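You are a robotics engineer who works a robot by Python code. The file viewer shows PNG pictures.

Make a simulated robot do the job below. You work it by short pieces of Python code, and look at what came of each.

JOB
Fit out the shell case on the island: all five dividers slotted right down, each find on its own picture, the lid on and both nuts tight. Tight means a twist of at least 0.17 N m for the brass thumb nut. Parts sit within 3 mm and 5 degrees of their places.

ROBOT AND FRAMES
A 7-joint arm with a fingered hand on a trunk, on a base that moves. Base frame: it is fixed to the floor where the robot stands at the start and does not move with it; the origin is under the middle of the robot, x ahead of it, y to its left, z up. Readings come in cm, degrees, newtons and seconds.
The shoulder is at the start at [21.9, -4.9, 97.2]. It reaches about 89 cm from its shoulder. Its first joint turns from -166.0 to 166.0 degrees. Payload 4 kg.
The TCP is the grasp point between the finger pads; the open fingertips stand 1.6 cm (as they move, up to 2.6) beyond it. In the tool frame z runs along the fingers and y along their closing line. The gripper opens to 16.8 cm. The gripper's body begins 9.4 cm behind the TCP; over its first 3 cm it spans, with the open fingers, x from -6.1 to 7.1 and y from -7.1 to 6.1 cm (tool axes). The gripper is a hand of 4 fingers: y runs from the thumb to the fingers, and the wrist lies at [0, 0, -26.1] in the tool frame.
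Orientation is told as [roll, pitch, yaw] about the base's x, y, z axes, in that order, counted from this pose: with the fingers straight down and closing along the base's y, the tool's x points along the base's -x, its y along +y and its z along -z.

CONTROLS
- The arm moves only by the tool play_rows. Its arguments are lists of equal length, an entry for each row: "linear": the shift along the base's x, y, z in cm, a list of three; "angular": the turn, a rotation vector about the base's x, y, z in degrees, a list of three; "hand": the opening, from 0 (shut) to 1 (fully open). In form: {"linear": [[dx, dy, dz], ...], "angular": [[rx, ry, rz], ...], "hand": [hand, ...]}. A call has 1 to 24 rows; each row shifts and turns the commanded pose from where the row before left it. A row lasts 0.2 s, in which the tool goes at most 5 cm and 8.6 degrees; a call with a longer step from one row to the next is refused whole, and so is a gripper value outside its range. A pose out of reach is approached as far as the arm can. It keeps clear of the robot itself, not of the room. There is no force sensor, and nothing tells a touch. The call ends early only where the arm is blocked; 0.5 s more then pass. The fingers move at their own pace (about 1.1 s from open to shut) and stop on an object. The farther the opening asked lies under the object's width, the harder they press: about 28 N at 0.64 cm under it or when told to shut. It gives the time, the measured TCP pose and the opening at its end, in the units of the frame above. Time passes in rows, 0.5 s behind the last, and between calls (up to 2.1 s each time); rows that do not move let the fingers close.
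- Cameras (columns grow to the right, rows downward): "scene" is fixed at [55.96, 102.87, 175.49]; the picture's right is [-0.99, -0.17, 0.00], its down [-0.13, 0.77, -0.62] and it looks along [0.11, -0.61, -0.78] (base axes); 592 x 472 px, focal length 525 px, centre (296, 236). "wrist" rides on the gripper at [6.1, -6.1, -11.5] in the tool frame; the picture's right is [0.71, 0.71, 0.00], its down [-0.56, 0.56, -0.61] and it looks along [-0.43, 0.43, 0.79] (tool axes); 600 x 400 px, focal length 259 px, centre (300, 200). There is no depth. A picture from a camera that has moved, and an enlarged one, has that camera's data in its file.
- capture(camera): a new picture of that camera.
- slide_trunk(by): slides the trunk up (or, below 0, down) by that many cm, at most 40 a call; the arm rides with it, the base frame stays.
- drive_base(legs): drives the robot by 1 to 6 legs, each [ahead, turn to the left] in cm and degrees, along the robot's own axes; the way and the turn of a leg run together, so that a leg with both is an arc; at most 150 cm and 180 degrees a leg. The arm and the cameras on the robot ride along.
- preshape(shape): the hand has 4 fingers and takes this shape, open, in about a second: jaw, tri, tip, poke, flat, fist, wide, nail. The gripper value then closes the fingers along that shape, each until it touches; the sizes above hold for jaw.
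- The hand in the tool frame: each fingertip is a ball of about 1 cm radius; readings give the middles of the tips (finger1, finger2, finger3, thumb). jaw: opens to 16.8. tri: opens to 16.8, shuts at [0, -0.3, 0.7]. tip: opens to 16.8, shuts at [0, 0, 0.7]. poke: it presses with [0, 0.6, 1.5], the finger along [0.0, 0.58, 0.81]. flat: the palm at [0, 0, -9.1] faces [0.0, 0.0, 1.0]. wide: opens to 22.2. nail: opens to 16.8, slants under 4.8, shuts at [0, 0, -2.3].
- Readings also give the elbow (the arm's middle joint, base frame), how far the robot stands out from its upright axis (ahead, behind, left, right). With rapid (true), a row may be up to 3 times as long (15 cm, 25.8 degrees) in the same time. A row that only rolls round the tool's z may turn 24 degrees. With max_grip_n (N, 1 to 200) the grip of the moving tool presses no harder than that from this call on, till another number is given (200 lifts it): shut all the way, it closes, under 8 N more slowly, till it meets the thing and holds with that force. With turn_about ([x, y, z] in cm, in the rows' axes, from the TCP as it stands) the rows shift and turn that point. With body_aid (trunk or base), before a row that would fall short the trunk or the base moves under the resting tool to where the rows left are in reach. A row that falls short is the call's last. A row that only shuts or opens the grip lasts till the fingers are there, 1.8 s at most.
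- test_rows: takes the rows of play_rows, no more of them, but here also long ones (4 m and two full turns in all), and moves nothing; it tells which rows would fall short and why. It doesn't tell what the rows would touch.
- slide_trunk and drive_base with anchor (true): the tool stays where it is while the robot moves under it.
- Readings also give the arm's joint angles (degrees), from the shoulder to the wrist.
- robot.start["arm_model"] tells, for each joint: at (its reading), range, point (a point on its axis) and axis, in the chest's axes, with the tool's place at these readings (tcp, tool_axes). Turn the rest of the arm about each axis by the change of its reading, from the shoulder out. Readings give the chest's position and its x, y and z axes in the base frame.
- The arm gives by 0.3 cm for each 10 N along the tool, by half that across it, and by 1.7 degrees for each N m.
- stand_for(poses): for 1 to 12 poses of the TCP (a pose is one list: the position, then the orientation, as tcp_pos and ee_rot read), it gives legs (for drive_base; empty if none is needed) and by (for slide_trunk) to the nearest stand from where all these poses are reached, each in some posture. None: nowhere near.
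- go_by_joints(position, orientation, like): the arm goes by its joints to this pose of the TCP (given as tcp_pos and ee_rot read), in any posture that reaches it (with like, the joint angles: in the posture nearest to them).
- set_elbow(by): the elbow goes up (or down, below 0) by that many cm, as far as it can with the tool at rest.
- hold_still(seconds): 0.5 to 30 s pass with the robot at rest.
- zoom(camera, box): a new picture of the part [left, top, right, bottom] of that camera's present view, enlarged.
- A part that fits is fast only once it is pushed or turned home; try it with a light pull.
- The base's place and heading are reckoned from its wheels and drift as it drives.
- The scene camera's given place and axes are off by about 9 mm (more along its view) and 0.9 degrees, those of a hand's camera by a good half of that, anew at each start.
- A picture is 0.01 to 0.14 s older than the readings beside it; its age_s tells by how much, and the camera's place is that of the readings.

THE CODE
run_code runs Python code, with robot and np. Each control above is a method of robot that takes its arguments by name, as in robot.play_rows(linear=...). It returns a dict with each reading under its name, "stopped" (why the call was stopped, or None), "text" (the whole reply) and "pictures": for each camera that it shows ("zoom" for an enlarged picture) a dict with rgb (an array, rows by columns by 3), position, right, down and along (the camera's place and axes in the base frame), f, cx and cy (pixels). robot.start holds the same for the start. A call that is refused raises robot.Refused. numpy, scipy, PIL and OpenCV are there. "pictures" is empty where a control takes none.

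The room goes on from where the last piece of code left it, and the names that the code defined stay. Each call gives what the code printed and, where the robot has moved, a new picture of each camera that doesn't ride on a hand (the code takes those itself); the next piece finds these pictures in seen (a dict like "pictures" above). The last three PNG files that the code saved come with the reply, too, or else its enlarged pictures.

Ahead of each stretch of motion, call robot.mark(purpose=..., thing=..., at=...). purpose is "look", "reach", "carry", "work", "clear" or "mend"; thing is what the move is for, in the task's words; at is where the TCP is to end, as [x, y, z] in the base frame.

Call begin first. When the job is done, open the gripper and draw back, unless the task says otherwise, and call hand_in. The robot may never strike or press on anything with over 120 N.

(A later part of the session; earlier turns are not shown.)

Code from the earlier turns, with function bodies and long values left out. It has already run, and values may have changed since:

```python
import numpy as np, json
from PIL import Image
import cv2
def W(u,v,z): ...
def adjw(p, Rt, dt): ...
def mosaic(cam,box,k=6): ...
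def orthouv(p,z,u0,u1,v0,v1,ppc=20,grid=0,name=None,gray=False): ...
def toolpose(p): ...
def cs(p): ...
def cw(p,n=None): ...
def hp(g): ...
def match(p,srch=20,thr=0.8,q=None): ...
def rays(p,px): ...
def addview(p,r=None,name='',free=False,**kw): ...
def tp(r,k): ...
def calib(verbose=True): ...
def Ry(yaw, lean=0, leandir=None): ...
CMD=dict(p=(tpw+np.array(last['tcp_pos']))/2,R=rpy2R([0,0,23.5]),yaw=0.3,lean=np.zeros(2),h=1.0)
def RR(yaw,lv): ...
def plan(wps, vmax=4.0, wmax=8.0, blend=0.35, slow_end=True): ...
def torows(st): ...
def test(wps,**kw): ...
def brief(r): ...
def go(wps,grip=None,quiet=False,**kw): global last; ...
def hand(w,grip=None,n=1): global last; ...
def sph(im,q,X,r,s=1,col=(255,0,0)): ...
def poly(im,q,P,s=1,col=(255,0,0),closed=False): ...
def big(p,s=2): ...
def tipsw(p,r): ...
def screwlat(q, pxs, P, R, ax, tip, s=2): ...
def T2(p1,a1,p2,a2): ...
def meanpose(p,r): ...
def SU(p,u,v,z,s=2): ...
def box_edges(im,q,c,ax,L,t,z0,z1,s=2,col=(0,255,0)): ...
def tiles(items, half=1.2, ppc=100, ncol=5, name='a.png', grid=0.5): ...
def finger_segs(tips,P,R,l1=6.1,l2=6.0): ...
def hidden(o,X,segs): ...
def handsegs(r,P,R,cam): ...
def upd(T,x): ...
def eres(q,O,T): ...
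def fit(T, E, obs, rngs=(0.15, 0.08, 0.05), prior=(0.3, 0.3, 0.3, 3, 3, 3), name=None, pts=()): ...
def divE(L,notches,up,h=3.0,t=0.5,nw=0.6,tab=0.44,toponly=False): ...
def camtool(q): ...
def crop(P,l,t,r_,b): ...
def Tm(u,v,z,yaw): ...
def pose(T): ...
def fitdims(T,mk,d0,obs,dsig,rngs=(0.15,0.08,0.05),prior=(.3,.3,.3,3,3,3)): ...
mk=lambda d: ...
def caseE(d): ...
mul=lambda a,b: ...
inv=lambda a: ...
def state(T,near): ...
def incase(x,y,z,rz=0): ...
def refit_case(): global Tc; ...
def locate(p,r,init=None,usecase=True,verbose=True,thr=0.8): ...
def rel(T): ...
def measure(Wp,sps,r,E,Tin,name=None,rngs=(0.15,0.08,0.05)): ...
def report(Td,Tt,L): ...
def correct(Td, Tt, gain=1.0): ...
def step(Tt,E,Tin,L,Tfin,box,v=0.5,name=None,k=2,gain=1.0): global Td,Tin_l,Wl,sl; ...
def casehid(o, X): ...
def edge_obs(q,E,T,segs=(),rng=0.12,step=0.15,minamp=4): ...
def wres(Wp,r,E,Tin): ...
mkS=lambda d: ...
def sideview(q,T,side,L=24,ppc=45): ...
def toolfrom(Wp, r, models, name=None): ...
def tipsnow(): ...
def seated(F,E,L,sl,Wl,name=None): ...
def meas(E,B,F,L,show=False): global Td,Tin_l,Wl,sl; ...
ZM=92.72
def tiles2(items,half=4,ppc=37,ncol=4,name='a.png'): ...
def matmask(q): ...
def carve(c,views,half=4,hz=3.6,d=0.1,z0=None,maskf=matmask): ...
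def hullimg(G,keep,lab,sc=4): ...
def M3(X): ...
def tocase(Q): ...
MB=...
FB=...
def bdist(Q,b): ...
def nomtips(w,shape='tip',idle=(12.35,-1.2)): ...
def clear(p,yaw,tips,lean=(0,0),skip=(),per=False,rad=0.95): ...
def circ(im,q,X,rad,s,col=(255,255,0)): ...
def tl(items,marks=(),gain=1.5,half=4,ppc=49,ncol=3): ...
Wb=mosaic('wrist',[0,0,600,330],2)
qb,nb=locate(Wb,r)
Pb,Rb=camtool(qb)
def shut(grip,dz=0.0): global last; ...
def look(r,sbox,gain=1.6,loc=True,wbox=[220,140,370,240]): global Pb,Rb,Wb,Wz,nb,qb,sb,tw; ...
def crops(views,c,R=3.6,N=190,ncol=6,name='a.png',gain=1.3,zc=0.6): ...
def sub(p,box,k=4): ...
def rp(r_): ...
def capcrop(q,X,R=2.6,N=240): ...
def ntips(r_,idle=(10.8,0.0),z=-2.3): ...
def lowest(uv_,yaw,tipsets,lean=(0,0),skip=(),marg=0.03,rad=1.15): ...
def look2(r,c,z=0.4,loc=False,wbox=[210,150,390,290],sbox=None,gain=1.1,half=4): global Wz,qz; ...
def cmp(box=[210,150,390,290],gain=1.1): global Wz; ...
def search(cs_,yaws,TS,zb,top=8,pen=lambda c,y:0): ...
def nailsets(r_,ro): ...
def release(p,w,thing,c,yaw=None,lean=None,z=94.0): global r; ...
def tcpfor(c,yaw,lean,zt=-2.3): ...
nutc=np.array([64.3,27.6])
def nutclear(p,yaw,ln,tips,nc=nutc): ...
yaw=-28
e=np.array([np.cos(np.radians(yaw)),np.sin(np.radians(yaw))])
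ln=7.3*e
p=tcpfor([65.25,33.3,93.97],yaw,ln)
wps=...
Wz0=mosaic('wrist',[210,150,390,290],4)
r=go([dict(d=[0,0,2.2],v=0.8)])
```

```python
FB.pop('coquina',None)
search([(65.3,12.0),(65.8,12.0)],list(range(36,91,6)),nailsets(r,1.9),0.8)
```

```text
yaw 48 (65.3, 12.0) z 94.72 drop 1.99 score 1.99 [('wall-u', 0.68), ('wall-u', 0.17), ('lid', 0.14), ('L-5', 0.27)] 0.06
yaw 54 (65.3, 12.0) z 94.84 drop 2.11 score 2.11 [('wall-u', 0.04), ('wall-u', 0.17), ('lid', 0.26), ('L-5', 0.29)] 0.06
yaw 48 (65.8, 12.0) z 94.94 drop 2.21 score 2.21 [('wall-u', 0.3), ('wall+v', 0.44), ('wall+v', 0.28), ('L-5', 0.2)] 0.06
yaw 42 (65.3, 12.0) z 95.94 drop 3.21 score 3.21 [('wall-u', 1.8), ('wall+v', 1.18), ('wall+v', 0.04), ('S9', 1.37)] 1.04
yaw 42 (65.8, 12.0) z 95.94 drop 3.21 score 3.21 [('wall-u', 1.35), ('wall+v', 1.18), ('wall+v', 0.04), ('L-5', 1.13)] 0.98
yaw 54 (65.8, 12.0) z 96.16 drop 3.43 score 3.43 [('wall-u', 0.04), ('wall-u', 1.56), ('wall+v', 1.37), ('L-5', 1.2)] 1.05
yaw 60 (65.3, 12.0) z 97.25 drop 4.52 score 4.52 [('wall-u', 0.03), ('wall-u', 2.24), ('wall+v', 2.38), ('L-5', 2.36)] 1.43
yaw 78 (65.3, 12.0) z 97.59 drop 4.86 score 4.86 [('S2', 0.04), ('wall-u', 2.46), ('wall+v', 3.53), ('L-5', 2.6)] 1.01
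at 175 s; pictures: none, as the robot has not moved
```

```python
wps=[dict(p=[65.3,32.3,97.5],v=3,yaw=-24),dict(p=[65.3,28,100.4],yaw=-6,lean=ln*0.5),dict(p=[65.5,13.5,100.3],yaw=44,lean=[0,0]),dict(p=[65.5,12.2,98.3],yaw=49,v=2.5)]
test(wps); r=go(wps)
look(r,None,wbox=None); Image.fromarray(Wb['rgb']).save('w.png')
print(clear(M3(Pb)*[1,1,0]+[0,0,94.85],49,r['fingertips'],per=True,rad=1.15))
```

```text
12 rows: every row is in reach
fingertips at the last pose, as now bent (base frame): [[52.2, 26.4, 98.5], [54.0, 37.3, 100.6], [58.6, 46.6, 98.1], [56.9, 36.4, 100.6]]
t 178.3 stopped None tcp [65.58 11.9  98.14] err [ 0.08 -0.3  -0.16] roterr [0. 0. 0.] grip 1.0 
  tips [[10.19, 0.04, 0.35], [0.03, 1.49, -2.37], [-10.2, -0.03, 0.15], [-0.03, -1.42, -2.18]] q [-28.0, 7.2, -22.8, 144.0, 0.2, 58.9, -118.0] trunk 0.1
locate 30 150 [0.07 0.11 0.01 0.03 0.05 0.09] sd [0.021, 0.016, 0.012, 0.058, 0.067, 0.03]
tcp [65.5  12.04 98.23] -cmd [ 0.   -0.16 -0.07] tips [[58.8, 4.37, 97.91], [64.36, 13.0, 100.59], [72.21, 19.73, 98.05], [66.6, 11.14, 100.41]]
[('wall-u', 0.14), ('wall-u', 0.4), ('lid', 0.1), ('L-5', 0.19)]
at 178 s; pictures: scene, w.png
```

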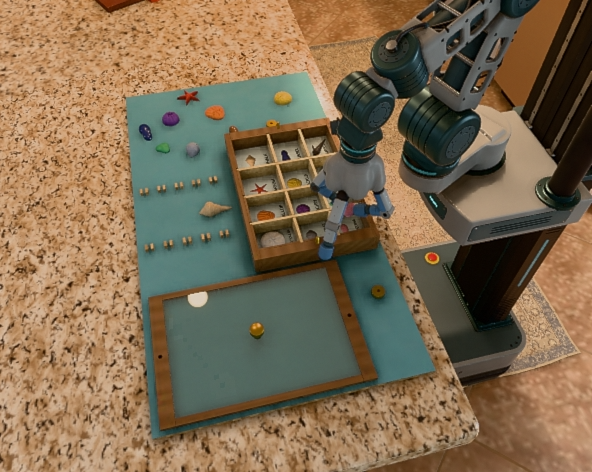

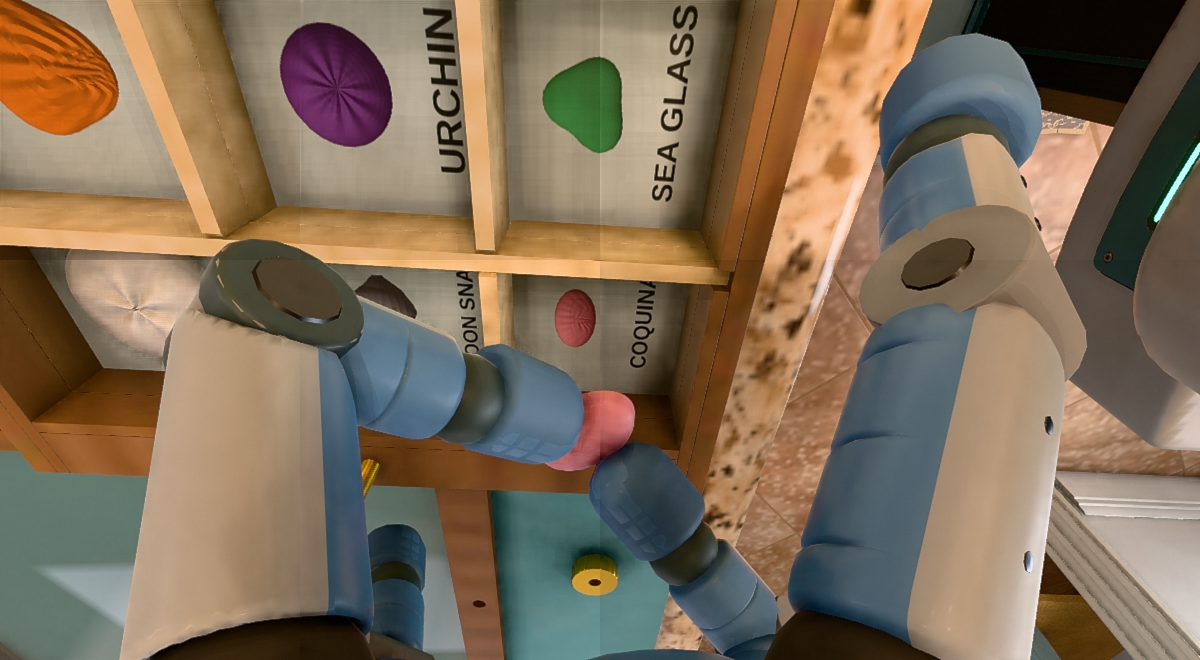

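```python
release([65.55,12.15,94.98],1.9,'coquina',(65,12))
```

```text
t 179.6 stopped None tcp [65.63 12.03 95.04] err [ 0.08 -0.12  0.06] roterr [0. 0. 0.] grip 0.96 
  tips [[10.19, 0.04, 0.35], [0.03, 1.49, -2.37], [-10.2, -0.03, 0.15], [-0.03, -1.42, -2.18]] q [-34.8, 19.6, -17.2, 146.8, 0.1, 50.5, -123.4] trunk 0.1
t 180.9 stopped None tcp [65.61 11.73 95.01] err [ 0.06 -0.42  0.03] roterr [-0.08  0.07 -0.2 ] grip 1.94 
  tips [[12.35, -0.06, -1.11], [0.0, 1.89, -2.43], [-12.31, 0.04, -1.2], [-0.05, -1.86, -2.42]] q [-34.7, 19.5, -17.2, 146.9, 0.1, 50.4, -123.5] trunk 0.1
locate 25 138 [ 0.08  0.06  0.12  0.02 -0.01  0.09] sd [0.02, 0.016, 0.012, 0.072, 0.075, 0.045]
tcp [65.57 12.02 94.95] -cmd [ 0.02 -0.13 -0.03] tips [[57.51, 2.67, 96.09], [64.14, 13.27, 97.38], [73.62, 21.34, 96.13], [67.01, 10.84, 97.37]]
at 181 s; pictures: scene, a.png
```

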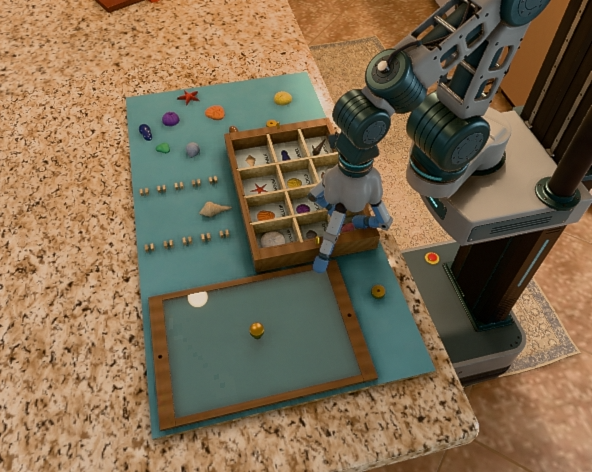

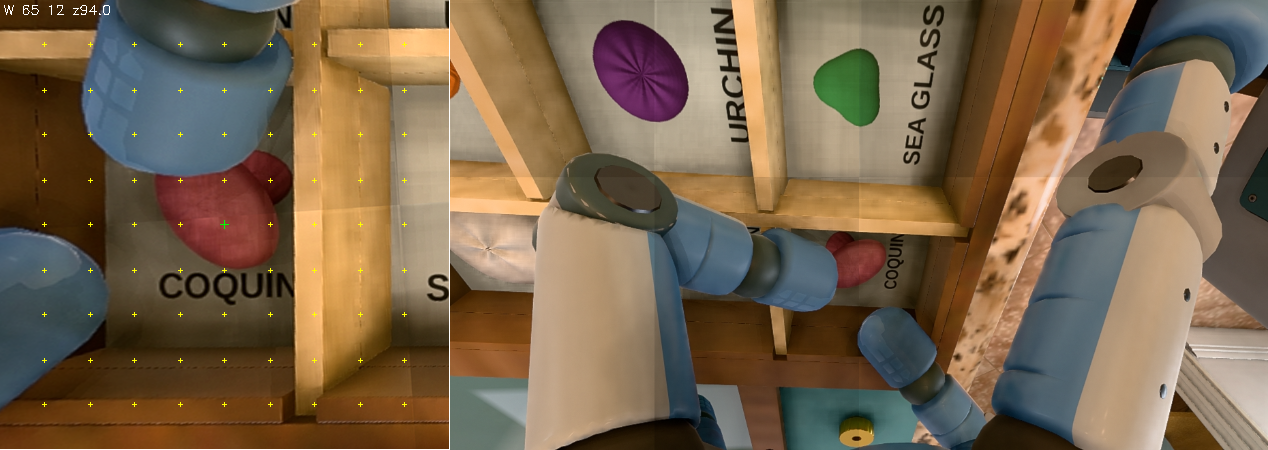

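```python
FB['coq_in']=(64,67,10.8,13.5,94.7)
yaw=-31; e=np.array([np.cos(np.radians(yaw)),np.sin(np.radians(yaw))]); ln=-2.1*e
p=tcpfor([98.7,-19.6,94.1],yaw,ln); print(p,clear(p,yaw,ntips(2.9,(12.45,-1.35)),ln,skip=('glass','mat','granite'),per=True,rad=1.15))
robot.mark(purpose='reach',thing='sea glass',at=W(*p).tolist())
wps=[dict(p=[65.55,12.15,99.2],v=3),dict(p=[69,9,100.2],yaw=40,w=2.4),dict(p=[96.5,-17.5,99.2],yaw=-26,w=3.9,lean=ln),dict(p=[p[0],p[1]+0.2,95.0],yaw=yaw,v=3)]
test(wps); r=go(wps,grip=200)
look2(r,(99,-20),wbox=[180,80,420,300],half=5)
```

```text
[ 98.63 -19.56  91.8 ] [('snail', -0.05), ('mussel', 4.26), ('mussel', 2.7), ('urchin', 0.14)]
15 rows: every row is in reach
fingertips at the last pose, as now bent (base frame): [[86.3, 22.5, 96.6], [98.8, 22.8, 97.4], [110.7, 19.2, 95.8], [98.3, 19.0, 97.4]]
t 184.4 stopped None tcp [ 98.72 -19.48  95.2 ] err [ 0.09 -0.13  0.2 ] roterr [ 0.17 -0.1   0.09] grip 3.84 
  tips [[12.43, -0.01, -1.33], [-0.05, 2.87, -2.27], [-12.34, -0.02, -1.16], [0.0, -2.96, -2.3]] q [4.5, 14.1, 56.2, 42.7, -4.7, 83.2, -72.7] trunk 0.1
tcp [ 98.7  -19.5   95.05] -cmd [ 0.08 -0.14  0.05] tips [[88.08, -13.15, 96.84], [100.29, -17.11, 97.32], [109.31, -25.88, 95.76], [97.25, -22.09, 97.35]]
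at 184 s; pictures: scene, a.png
```

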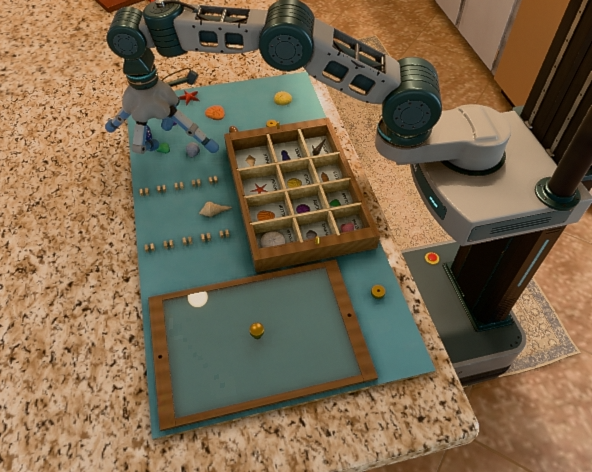

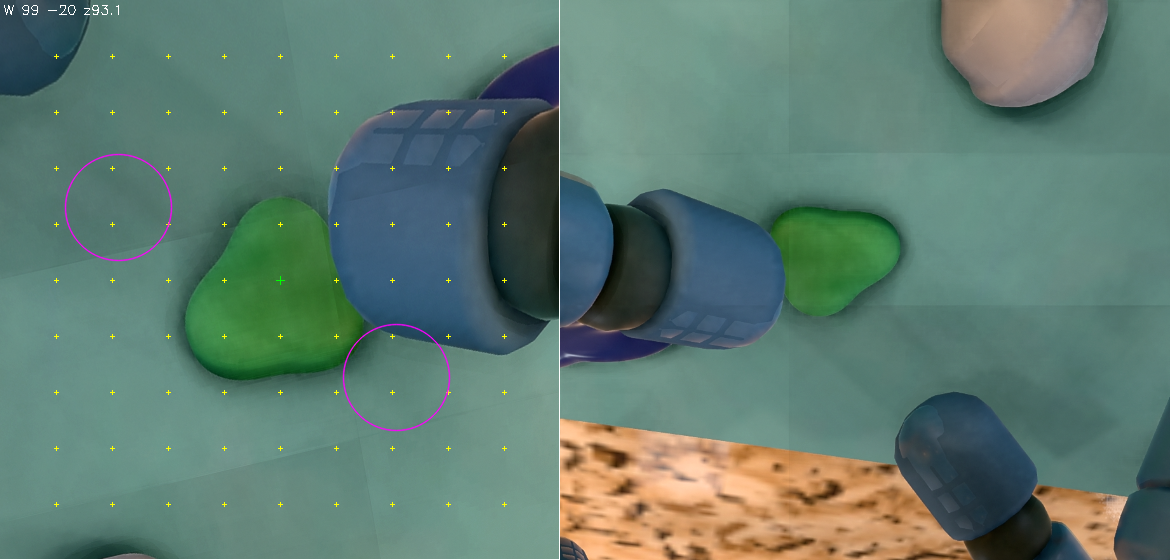

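```python
r=go([dict(p=[98.36,-19.9,93.2],v=1.5),dict(p=[98.36,-19.9,92.2],v=1.0),dict(p=[98.36,-19.9,91.6],v=0.6)])
look2(r,(99,-20))
```

```text
t 185.8 stopped None tcp [ 98.29 -20.19  91.85] err [-0.07 -0.29  0.25] roterr [ 0.22 -0.02  0.09] grip 3.84 
  tips [[12.52, -0.02, -1.47], [-0.05, 2.87, -2.27], [-12.64, 0.03, -1.53], [0.0, -2.96, -2.3]] q [3.9, 15.4, 57.3, 47.2, -2.8, 77.6, -75.3] trunk 0.1
tcp [ 98.33 -20.07  91.8 ] -cmd [-0.03 -0.17  0.2 ] tips [[87.63, -13.71, 93.75], [99.92, -17.69, 94.07], [109.24, -26.55, 92.83], [96.89, -22.67, 94.09]]
at 186 s; pictures: scene, a.png
```

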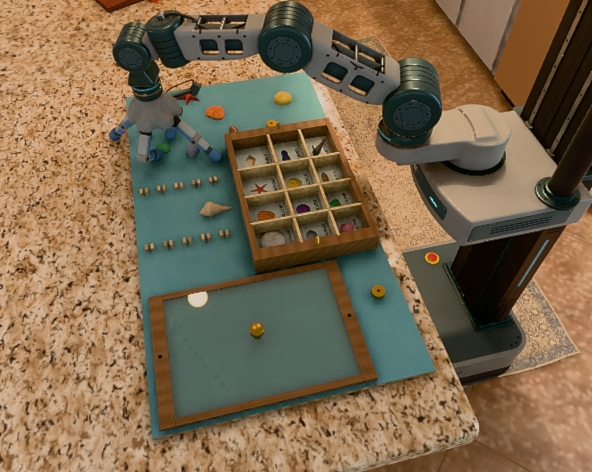

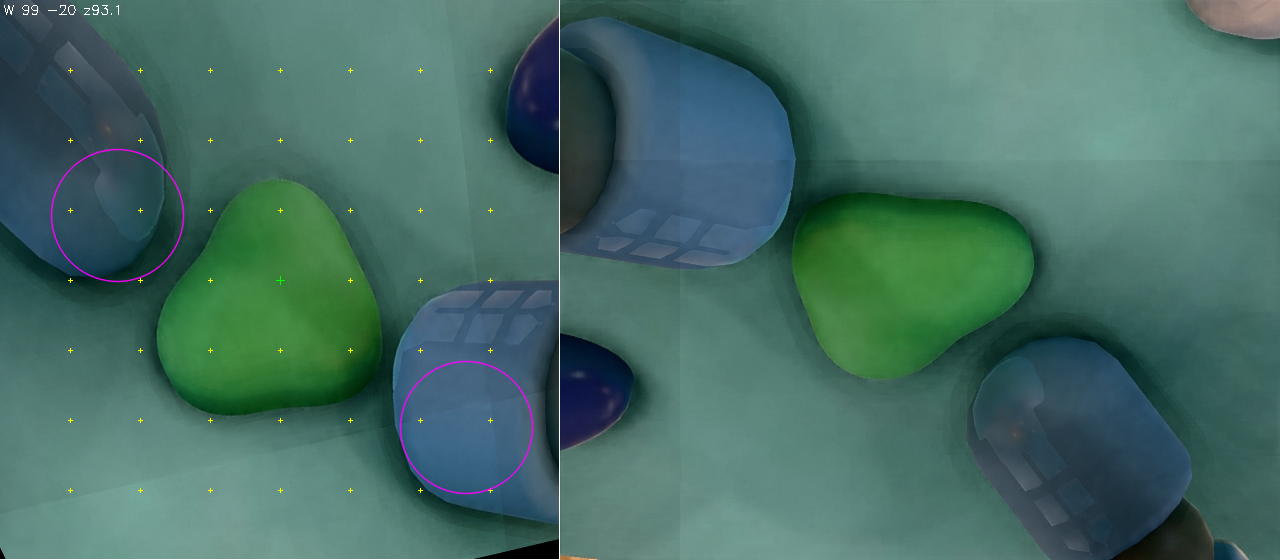

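```python
def pick(thing,at,grip=5,n=4,lift=2.2,box=[210,150,390,290]):
    global r,Wz0
    r=hand(0,grip=grip,n=n)
    Wz0=mosaic('wrist',box,4)
    robot.mark(purpose='carry',thing=thing,at=W(*at).tolist())
    r=go([dict(d=[0,0,lift],v=0.8)])
    cmp(box)
pick('sea glass',(65.6,5.3,95))
FB.pop('glass',None)
search([(65.3,5.3),(65.8,5.3)],list(range(-57,-30,3)),nailsets(r,2.35),0.8,top=6)
```

```text
t 187.8 stopped None tcp [ 98.51 -20.17  92.  ] err [ 0.15 -0.27  0.4 ] roterr [-0.03 -0.45 -0.01] grip 1.76 
  tips [[12.33, 0.04, -1.27], [0.03, 1.88, -2.34], [-12.37, -0.05, -1.29], [0.0, -1.89, -2.31]] q [3.7, 15.6, 56.9, 47.8, -2.5, 77.0, -75.6] trunk 0.1
t 189.2 stopped None tcp [ 98.48 -20.06  93.9 ] err [ 0.12 -0.16  0.1 ] roterr [ 0.03 -0.14  0.2 ] grip 1.76 
  tips [[10.54, -0.02, 0.11], [0.03, 1.88, -2.34], [-10.54, 0.03, 0.16], [0.0, -1.89, -2.31]] q [4.4, 14.7, 55.7, 46.0, -3.3, 80.3, -74.6] trunk 0.1
yaw -45 (65.3, 5.3) z 94.88 drop 2.14 score 2.14 [('wall-u', 0.93), ('L-5', 0.34), ('floor', 0.06), ('wall-u', 0.23)] 0.09
yaw -48 (65.3, 5.3) z 94.91 drop 2.18 score 2.18 [('wall-u', 0.62), ('L-5', 0.31), ('floor', 0.09), ('wall-u', 0.19)] 0.04
yaw -51 (65.3, 5.3) z 95.00 drop 2.27 score 2.27 [('wall-u', 0.32), ('L-5', 0.34), ('floor', 0.18), ('wall-u', 0.21)] 0.06
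yaw -48 (65.8, 5.3) z 95.12 drop 2.39 score 2.39 [('wall-u', 0.25), ('L-5', 0.23), ('floor', 0.31), ('wall-u', 0.64)] 0.05
yaw -51 (65.8, 5.3) z 95.50 drop 2.77 score 2.77 [('wall-u', 0.04), ('L-5', 0.51), ('floor', 0.68), ('wall-u', 0.9)] 0.34
yaw -54 (65.3, 5.3) z 95.72 drop 2.99 score 2.99 [('wall-u', 0.21), ('L-5', 0.92), ('floor', 0.9), ('wall-u', 0.79)] 0.04
at 189 s; pictures: scene, a.png
```

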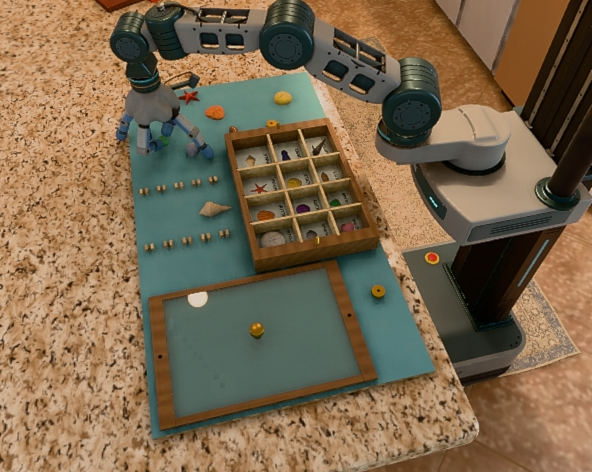

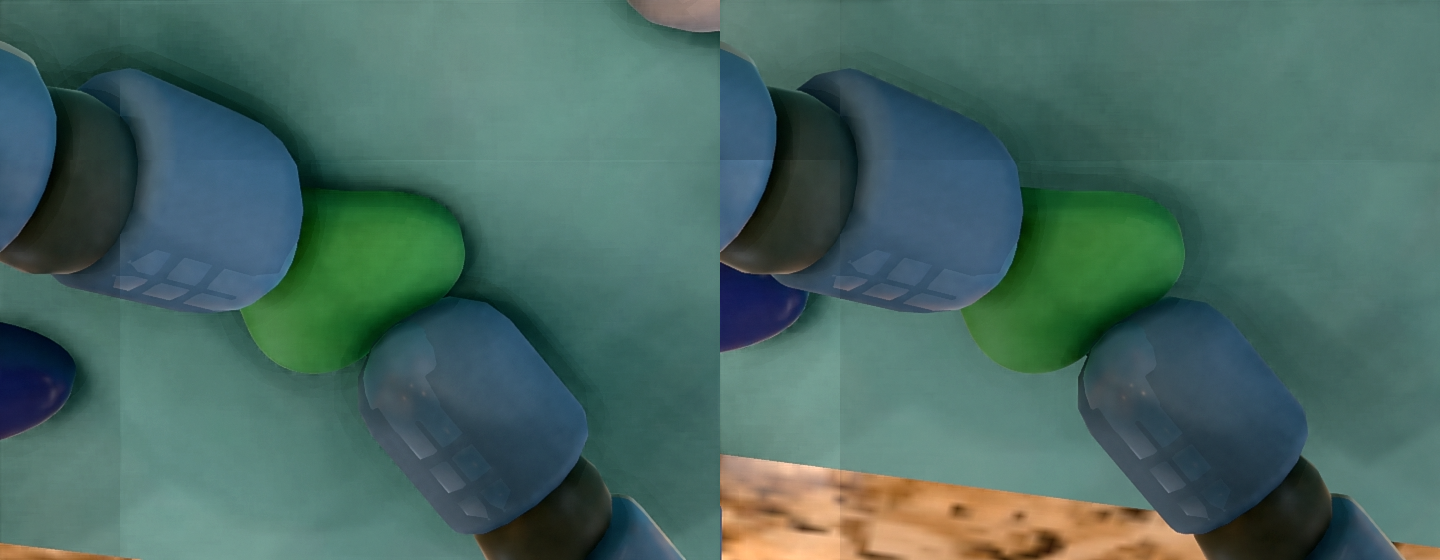

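```python
def carry(wps,yaw,zrel):
    global r
    test(wps); r=go(wps)
    look(r,None,wbox=None); Image.fromarray(cv2.resize(Wb['rgb'],(900,495))).save('w.png')
    print(clear(M3(Pb)*[1,1,0]+[0,0,zrel],yaw,r['fingertips'],CMD['lean'],per=True,rad=1.15))
carry([dict(p=[98.0,-19.6,98.0],v=3),dict(p=[93,-16,100.6],yaw=-34,lean=[0,0]),dict(p=[67.5,3.9,100.3],yaw=-47,v=4.5),dict(p=[65.55,5.5,98.3],yaw=-47.5,v=2.5)],-47.5,95.05)
```

```text
13 rows: every row is in reach
fingertips at the last pose, as now bent (base frame): [[48.7, 35.0, 98.2], [59.0, 32.4, 100.6], [67.8, 26.4, 98.2], [57.5, 29.0, 100.6]]
t 192.3 stopped None tcp [65.61  5.45 98.25] err [ 0.06 -0.05 -0.05] roterr [-0.07  0.07  0.4 ] grip 1.77 
  tips [[10.4, 0.06, 0.09], [0.03, 1.88, -2.34], [-10.28, -0.02, 0.35], [-0.01, -1.84, -2.29]] q [-43.6, 52.6, -18.6, 141.2, 0.1, 57.5, -51.6] trunk 0.1
locate 12 146 [-0.01  0.03 -0.08  0.06 -0.09 -0.01] sd [0.008, 0.015, 0.026, 0.038, 0.053, 0.023]
tcp [65.46  5.45 98.14] -cmd [-0.09 -0.05 -0.16] tips [[58.43, 13.11, 98.06], [66.83, 6.75, 100.48], [72.44, -2.1, 97.78], [64.13, 4.19, 100.44]]
[('wall-u', 0.62), ('L-5', 0.4), ('floor', 0.02), ('wall-u', 0.42)]
at 192 s; pictures: scene, w.png
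```

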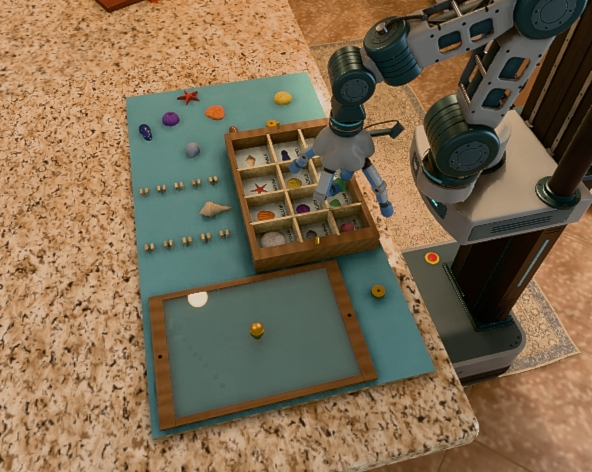

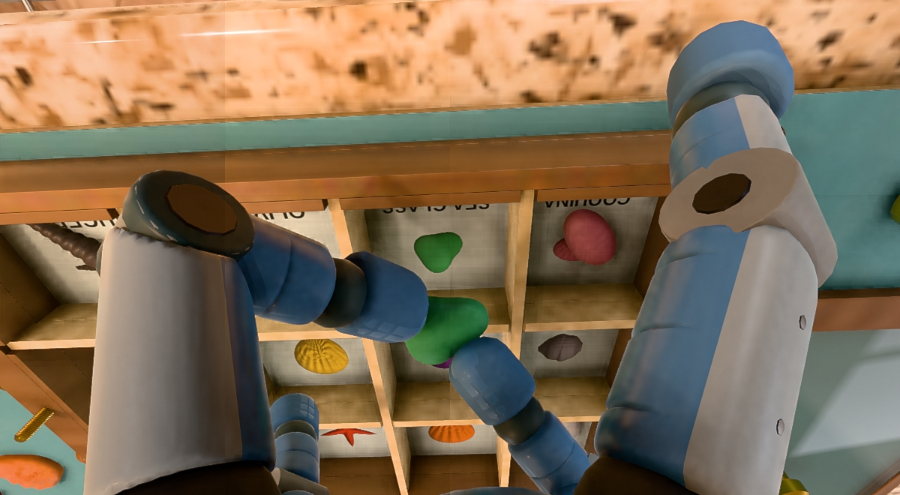

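```python
release([65.7,5.4,95.15],2.8,'sea glass',(65,5))
```

```text
t 193.5 stopped None tcp [65.73  5.03 95.24] err [ 0.03 -0.37  0.09] roterr [0.01 0.14 0.4 ] grip 1.77 
  tips [[10.4, 0.06, 0.09], [0.03, 1.88, -2.34], [-10.28, -0.02, 0.35], [-0.01, -1.84, -2.29]] q [-51.6, 64.5, -9.9, 139.8, 0.0, 50.2, -55.4] trunk 0.1
t 194.8 stopped None tcp [65.76  5.15 95.19] err [ 0.06 -0.25  0.04] roterr [0.  0.  0.4] grip 2.78 
  tips [[12.34, -0.04, -1.21], [0.1, 2.41, -2.23], [-12.28, 0.07, -1.3], [0.04, -2.3, -2.28]] q [-51.6, 64.3, -9.8, 139.9, 0.1, 50.1, -55.3] trunk 0.1
locate 3 87 [-0.1   0.06 -0.04 -0.05  0.02  0.02] sd [0.012, 0.032, 0.04, 0.095, 0.093, 0.059]
tcp [65.65  5.2  95.13] -cmd [-0.05 -0.2  -0.02] tips [[57.23, 14.22, 96.36], [67.36, 6.91, 97.36], [74.06, -3.75, 96.41], [63.95, 3.67, 97.41]]
at 195 s; pictures: scene, a.png
```

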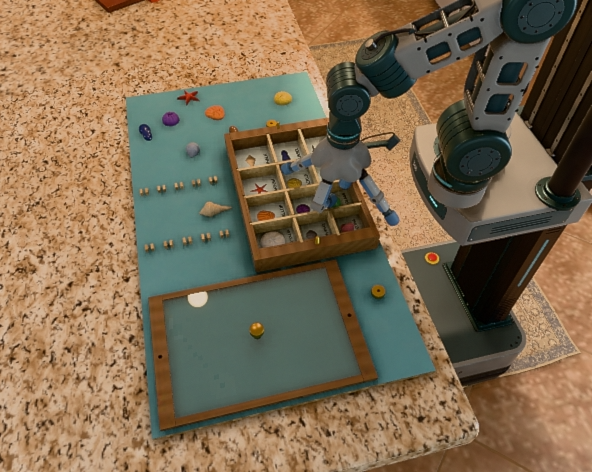

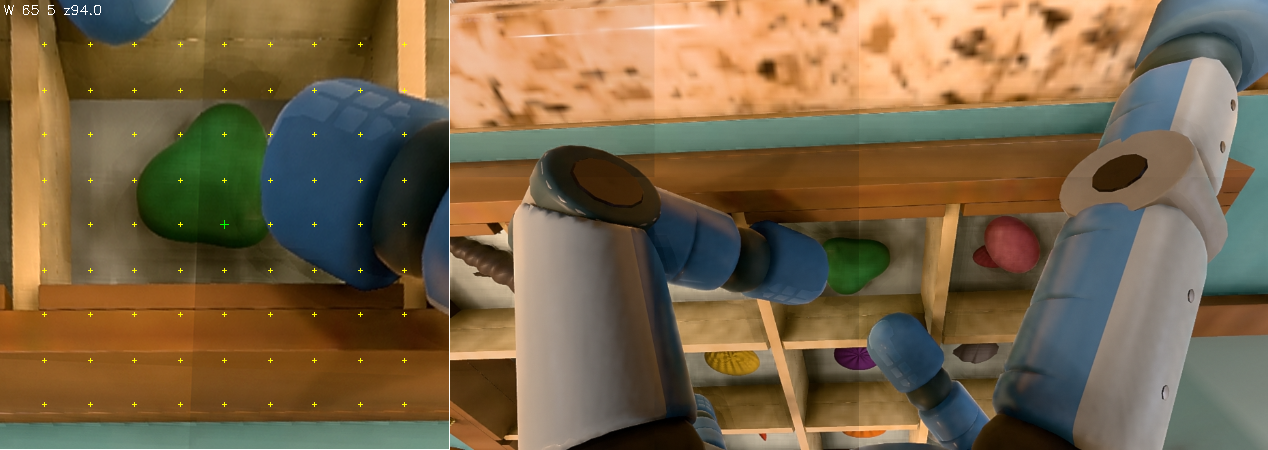

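```python
FB['glass_in']=(64.4,67.7,3.7,7,94.6)
yaw=-100; e=np.array([np.cos(np.radians(yaw)),np.sin(np.radians(yaw))]); ln=-1.6*e
p=tcpfor([85.8,-29.4,94.2],yaw,ln); print(p,clear(p,yaw,ntips(3.35,(12.45,-1.35)),ln,skip=('scallop','granite'),per=True,rad=1.0))
robot.mark(purpose='reach',thing='scallop',at=W(*p).tolist())
wps=[dict(p=[65.7,5.4,99.2],v=3),dict(p=[68,1.5,100.2],yaw=-53,w=3.2),dict(p=[84.3,-27,99.4],yaw=-97,w=4.75,lean=ln),dict(p=[p[0],p[1]+0.2,96.2],yaw=yaw,v=3)]
test(wps); r=go(wps,grip=200)
look2(r,(86,-29),wbox=[180,80,420,300],half=5)
tl([('W',qb,ZM+0.4,91,-37),('W',qb,ZM+0.4,82,-21),('W',qb,ZM+0.4,96,-28)],gain=1.1); Image.open('a.png').save('b.png'); look2(r,(86,-29),wbox=[180,80,420,300],half=5)
```

```text
[ 85.81 -29.34  91.9 ] [('mat', -0.12), ('mat', 0.48), ('mat', -0.03), ('mat', 0.48)]
14 rows: every row is in reach
fingertips at the last pose, as now bent (base frame): [[87.7, 18.8, 97.8], [92.9, 7.3, 98.5], [93.3, -5.1, 97.1], [88.3, 6.3, 98.5]]
t 198.1 stopped None tcp [ 85.99 -29.4   96.06] err [ 0.18 -0.27 -0.14] roterr [-0.02 -0.1   0.5 ] grip 4.66 
  tips [[12.37, -0.01, -1.2], [-0.05, 3.31, -2.26], [-12.47, 0.01, -1.19], [-0.02, -3.28, -2.25]] q [-9.3, 49.6, 38.6, 71.6, -4.6, 70.4, -26.0] trunk 0.1
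tcp [ 85.89 -29.3   96.12] -cmd [ 0.08 -0.17 -0.08] tips [[87.93, -17.15, 97.7], [89.13, -29.97, 98.39], [83.81, -41.63, 96.94], [82.64, -28.84, 98.37]]
tcp [ 85.89 -29.3   96.12] -cmd [ 0.08 -0.17 -0.08] tips [[87.93, -17.15, 97.7], [89.13, -29.97, 98.39], [83.81, -41.63, 96.94], [82.64, -28.84, 98.37]]
at 198 s; pictures: scene, b.png, a.png
```

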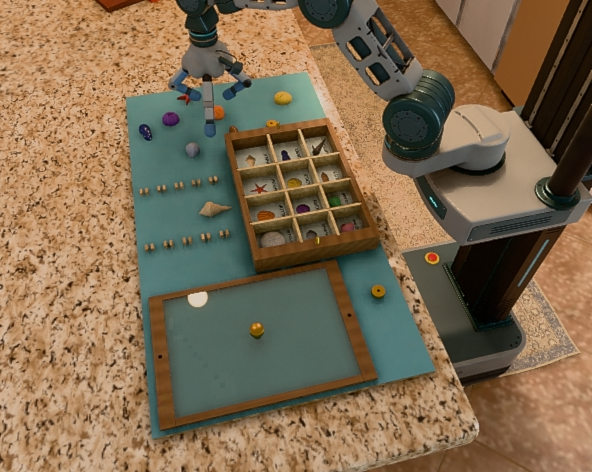

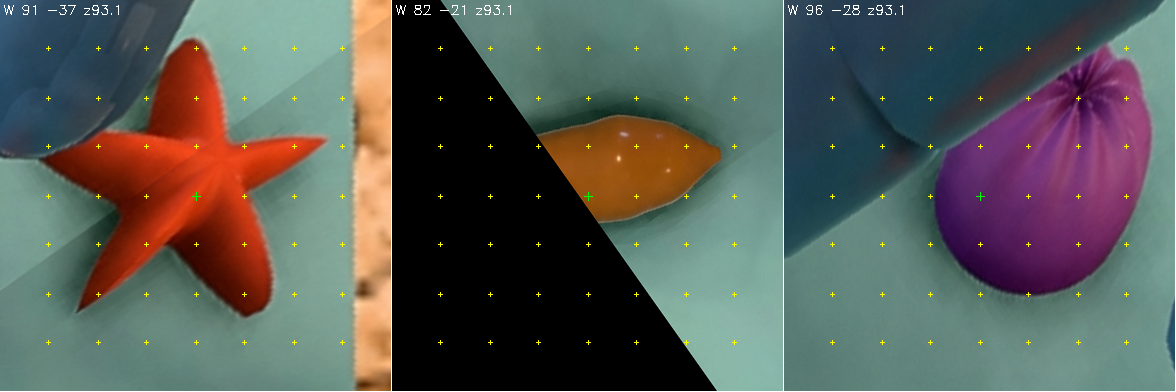

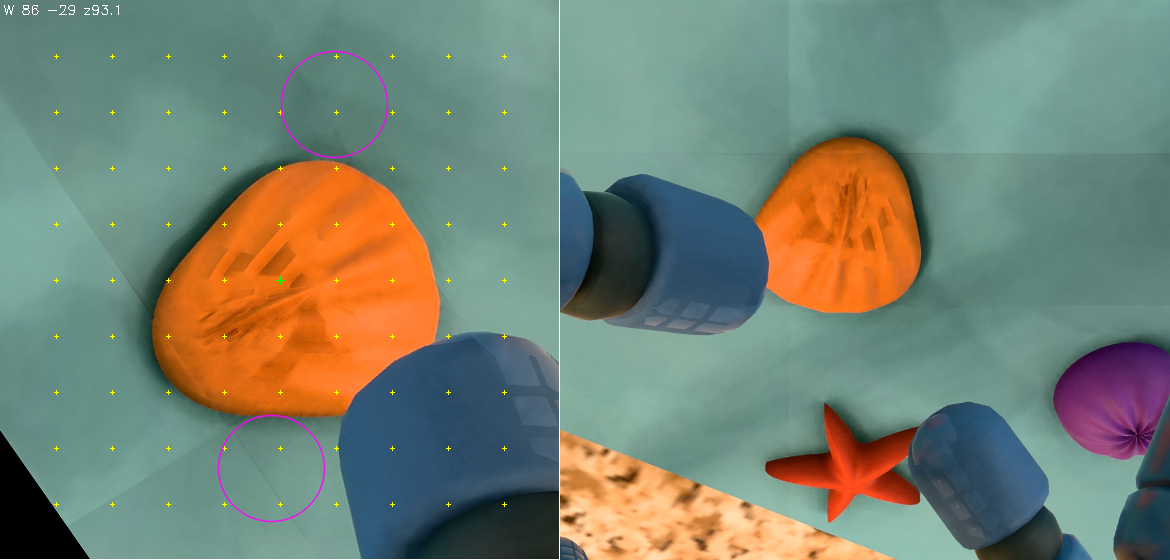

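```python
yaw=-94; e=np.array([np.cos(np.radians(yaw)),np.sin(np.radians(yaw))]); ln=-2.1*e
p=tcpfor([85.85,-29.7,94.1],yaw,ln)-[0.06,-0.25,0]; print(p)
r=go([dict(p=[p[0]+0.15,p[1],94.2],yaw=yaw-1,lean=ln,v=2),dict(p=[p[0],p[1],93.0],yaw=yaw,v=1.2),dict(p=[p[0],p[1],92.2],v=0.9),dict(p=[p[0],p[1],91.6],v=0.6)])
look2(r,(86,-29))
```

```text
[ 85.8  -29.37  91.8 ]
t 199.5 stopped None tcp [ 85.93 -29.72  91.86] err [ 0.13 -0.36  0.26] roterr [-0.01 -0.2   0.19] grip 4.66 
  tips [[12.5, -0.02, -1.37], [-0.05, 3.31, -2.26], [-12.63, -0.03, -1.36], [-0.02, -3.28, -2.25]] q [-8.9, 49.7, 42.5, 73.9, -4.4, 64.8, -32.7] trunk 0.1
tcp [ 85.68 -29.82  91.77] -cmd [-0.12 -0.46  0.17] tips [[86.49, -17.41, 93.61], [88.97, -30.18, 94.02], [84.8, -42.47, 92.64], [82.4, -29.71, 94.01]]
at 199 s; pictures: scene, a.png
```

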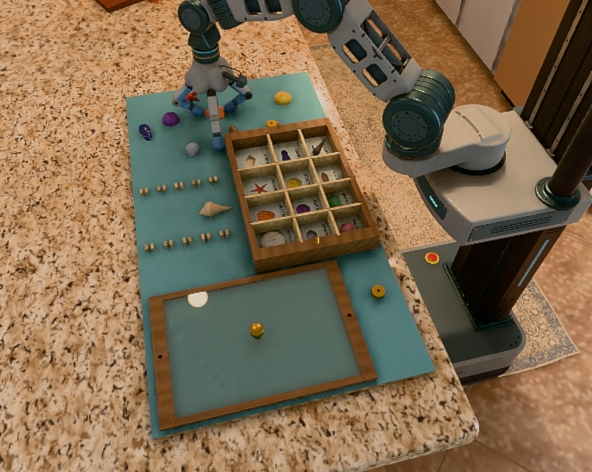

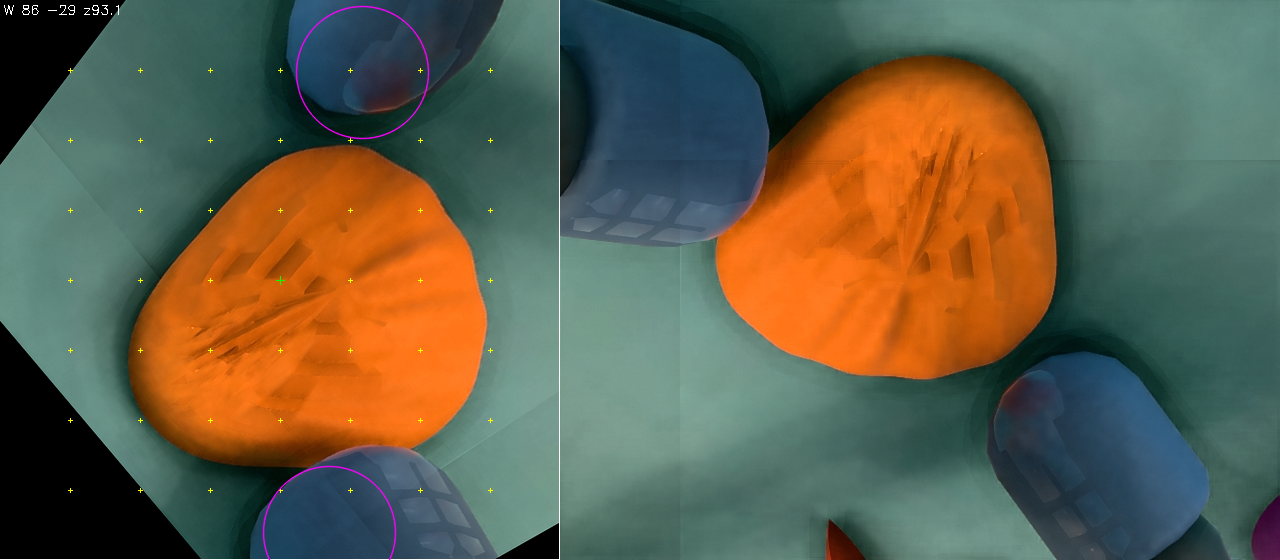

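```python
pick('scallop',(80.2,5.3,95.3))
FB.pop('scallop',None)
search([(80.0,5.4),(80.5,5.6)],list(range(27,52,3)),nailsets(r,3.1),0.8,top=8)
```

```text
t 201.0 stopped None tcp [ 86.04 -29.76  91.9 ] err [ 0.25 -0.4   0.3 ] roterr [-0.02 -0.3   0.19] grip 3.31 
  tips [[12.42, -0.01, -1.28], [0.0, 2.66, -2.29], [-12.44, 0.0, -1.27], [0.0, -2.49, -2.26]] q [-9.0, 49.7, 42.4, 73.9, -4.3, 64.8, -32.7] trunk 0.1
t 203.0 stopped None tcp [ 85.92 -29.61  93.82] err [ 0.13 -0.25  0.02] roterr [-0.21 -0.09  0.1 ] grip 3.3 
  tips [[10.75, 0.05, -0.15], [0.0, 2.66, -2.29], [-11.22, 0.06, -0.32], [0.0, -2.49, -2.26]] q [-8.7, 49.1, 40.3, 73.5, -4.2, 67.2, -32.5] trunk 0.1
yaw 48 (80.0, 5.4) z 94.75 drop 2.02 score 2.02 [('floor', 0.3), ('S9', 0.26), ('wall+u', 0.4), ('wall+u', 0.21)] 0.03
yaw 45 (80.0, 5.4) z 94.84 drop 2.11 score 2.11 [('floor', 0.4), ('S9', 0.25), ('wall+u', 0.76), ('S2', 0.33)] 0.05
yaw 51 (80.0, 5.4) z 94.88 drop 2.14 score 2.14 [('L3', 0.43), ('S9', 0.44), ('wall+u', 0.1), ('wall+u', 0.24)] 0.05
yaw 42 (80.0, 5.4) z 94.94 drop 2.21 score 2.21 [('floor', 0.49), ('S9', 0.26), ('wall+u', 1.11), ('S2', 0.33)] 0.04
yaw 39 (80.0, 5.4) z 95.03 drop 2.30 score 2.30 [('floor', 0.59), ('S9', 0.28), ('mat', 1.4), ('S2', 0.35)] 0.05
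yaw 36 (80.0, 5.4) z 95.09 drop 2.36 score 2.36 [('floor', 0.65), ('S9', 0.27), ('mat', 1.46), ('S2', 0.34)] 0.04
yaw 42 (80.5, 5.6) z 95.09 drop 2.36 score 2.36 [('floor', 0.65), ('S9', 0.27), ('mat', 1.46), ('wall+u', 0.34)] 0.04
yaw 45 (80.5, 5.6) z 95.09 drop 2.36 score 2.36 [('floor', 0.65), ('S9', 0.33), ('wall+u', 1.32), ('wall+u', 0.26)] 0.06
at 203 s; pictures: scene, a.png
```

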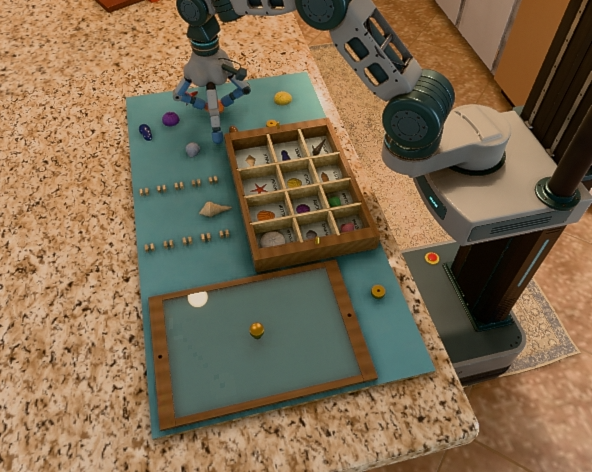

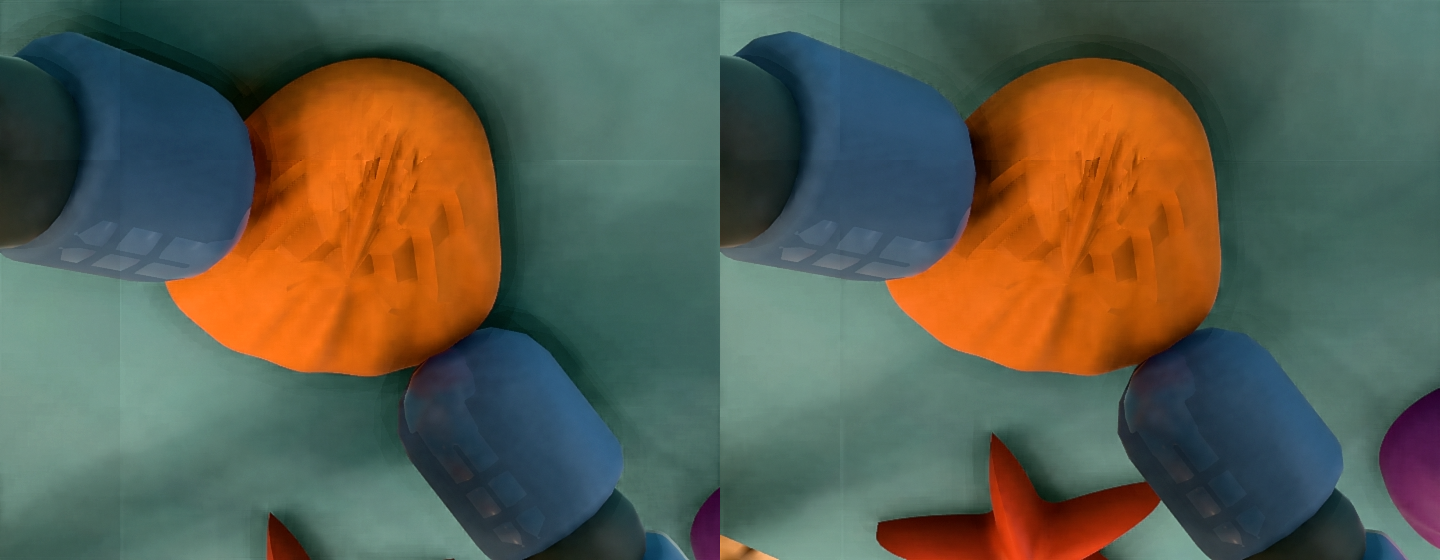

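```python
FB['whelk']=(89.5,93.4,-0.6,2.5,95.4); FB['whelk2']=(86.6,89.5,0.1,1.7,94.4)
search([(80.0,5.3),(80.4,5.3)],list(range(-49,-30,3)),[ntips(2.58,(10.2,0.3)),ntips(3.1,(12.35,-1.2)),ntips(2.8,(11.3,-.4))],0.8,top=8)
```

```text
yaw -43 (80.0, 5.3) z 95.03 drop 2.30 score 2.30 [('floor', 0.05), ('S9', 0.43), ('wall+u', 0.41), ('S2', 0.38)] 0.17
yaw -43 (80.4, 5.3) z 95.03 drop 2.30 score 2.30 [('floor', 0.05), ('wall+u', 0.31), ('whelk2', 0.61), ('S2', 0.38)] 0.12
yaw -40 (80.0, 5.3) z 95.03 drop 2.30 score 2.30 [('floor', 0.05), ('S9', 0.36), ('whelk2', 0.24), ('S2', 0.32)] 0.1
yaw -40 (80.4, 5.3) z 95.03 drop 2.30 score 2.30 [('floor', 0.05), ('S9', 0.36), ('whelk2', 0.24), ('S2', 0.32)] 0.1
yaw -37 (80.0, 5.3) z 95.62 drop 2.89 score 2.89 [('floor', 0.65), ('S9', 0.79), ('whelk2', 0.17), ('S2', 0.75)] 0.38
yaw -46 (80.0, 5.3) z 96.25 drop 3.52 score 3.52 [('L3', 0.88), ('wall+u', 1.45), ('wall+u', 0.56), ('S2', 1.42)] 0.05
yaw -46 (80.4, 5.3) z 96.25 drop 3.52 score 3.52 [('L3', 0.5), ('wall+u', 1.21), ('wall+u', 0.93), ('S2', 1.42)] 0.05
yaw -34 (80.0, 5.3) z 96.25 drop 3.52 score 3.52 [('S9', 0.56), ('S9', 1.28), ('whelk', 0.03), ('S2', 1.24)] 0.35
at 203 s; pictures: none, as the robot has not moved
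```

```python
carry([dict(p=[85.8,-29.3,98.4],v=3),dict(p=[84.8,-23,100.6],yaw=-85,lean=[0,1]),dict(p=[80.8,2.5,100.4],yaw=-44,lean=[0,0],v=4.5),dict(p=[80.3,5.5,98.3],yaw=-42,v=2.5)],-42,95.05)
```

```text
12 rows: every row is in reach
fingertips at the last pose, as now bent (base frame): [[61.6, 40.0, 98.4], [72.7, 39.1, 100.6], [82.4, 32.9, 98.7], [71.0, 34.1, 100.6]]
t 206.6 stopped None tcp [80.28  5.22 98.3 ] err [-0.02 -0.28  0.  ] roterr [-0.07  0.07 -0.2 ] grip 3.35 
  tips [[10.27, 0.02, 0.18], [0.0, 2.66, -2.29], [-10.32, -0.08, 0.27], [0.0, -2.49, -2.26]] q [-43.7, 49.4, 12.4, 107.4, 0.2, 60.3, -53.4] trunk 0.1
locate 14 84 [ 0.03  0.06 -0.    0.04 -0.   -0.04] sd [0.023, 0.027, 0.013, 0.078, 0.071, 0.052]
tcp [80.24  5.27 98.23] -cmd [-0.06 -0.23 -0.07] tips [[72.63, 12.17, 98.06], [82.03, 7.25, 100.52], [87.85, -1.7, 97.95], [78.58, 3.43, 100.49]]
[('floor', 0.19), ('S9', 0.4), ('whelk2', 0.66), ('S2', 0.36)]
at 207 s; pictures: scene, w.png
```

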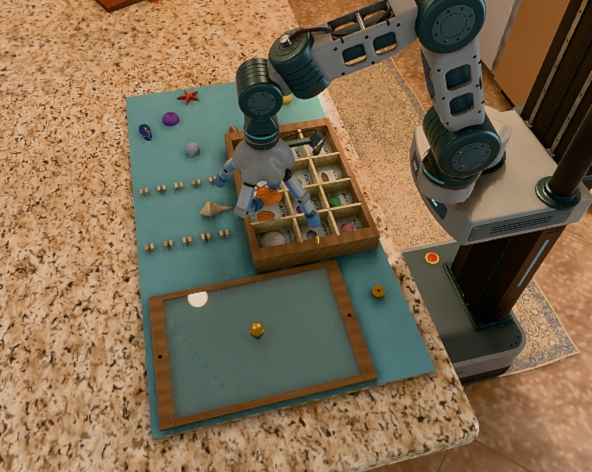

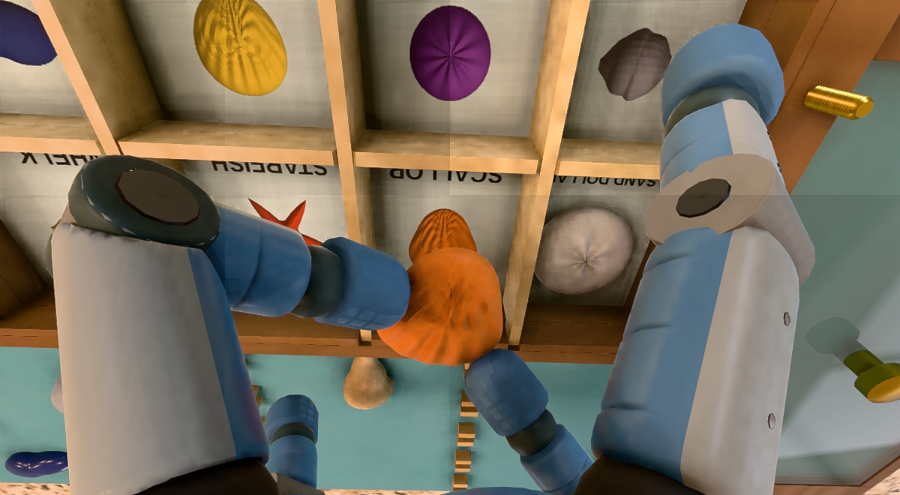

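```python
release([80.4,5.5,95.05],4.3,'scallop',(80,5))
```

```text
t 207.7 stopped None tcp [80.45  5.31 95.11] err [ 0.05 -0.19  0.06] roterr [-0.08  0.21 -0.2 ] grip 3.35 
  tips [[10.27, 0.02, 0.18], [0.0, 2.66, -2.29], [-10.32, -0.08, 0.27], [0.0, -2.49, -2.26]] q [-43.7, 49.2, 15.9, 109.6, 0.2, 54.7, -53.2] trunk 0.1
t 209.1 stopped None tcp [80.45  5.33 95.1 ] err [ 0.05 -0.17  0.05] roterr [-0.07  0.07 -0.2 ] grip 4.29 
  tips [[12.21, -0.06, -1.03], [-0.01, 3.09, -2.24], [-12.31, -0.04, -1.02], [0.03, -3.1, -2.35]] q [-43.7, 49.2, 15.8, 109.7, 0.2, 54.6, -53.2] trunk 0.1
locate 4 83 [ 0.02 -0.01  0.02 -0.    0.01 -0.05] sd [0.025, 0.025, 0.021, 0.081, 0.099, 0.068]
tcp [80.48  5.39 95.  ] -cmd [ 0.08 -0.11 -0.05] tips [[71.38, 13.53, 96.04], [82.56, 7.68, 97.24], [89.59, -2.89, 96.02], [78.38, 3.11, 97.36]]
at 209 s; pictures: scene, a.png
```

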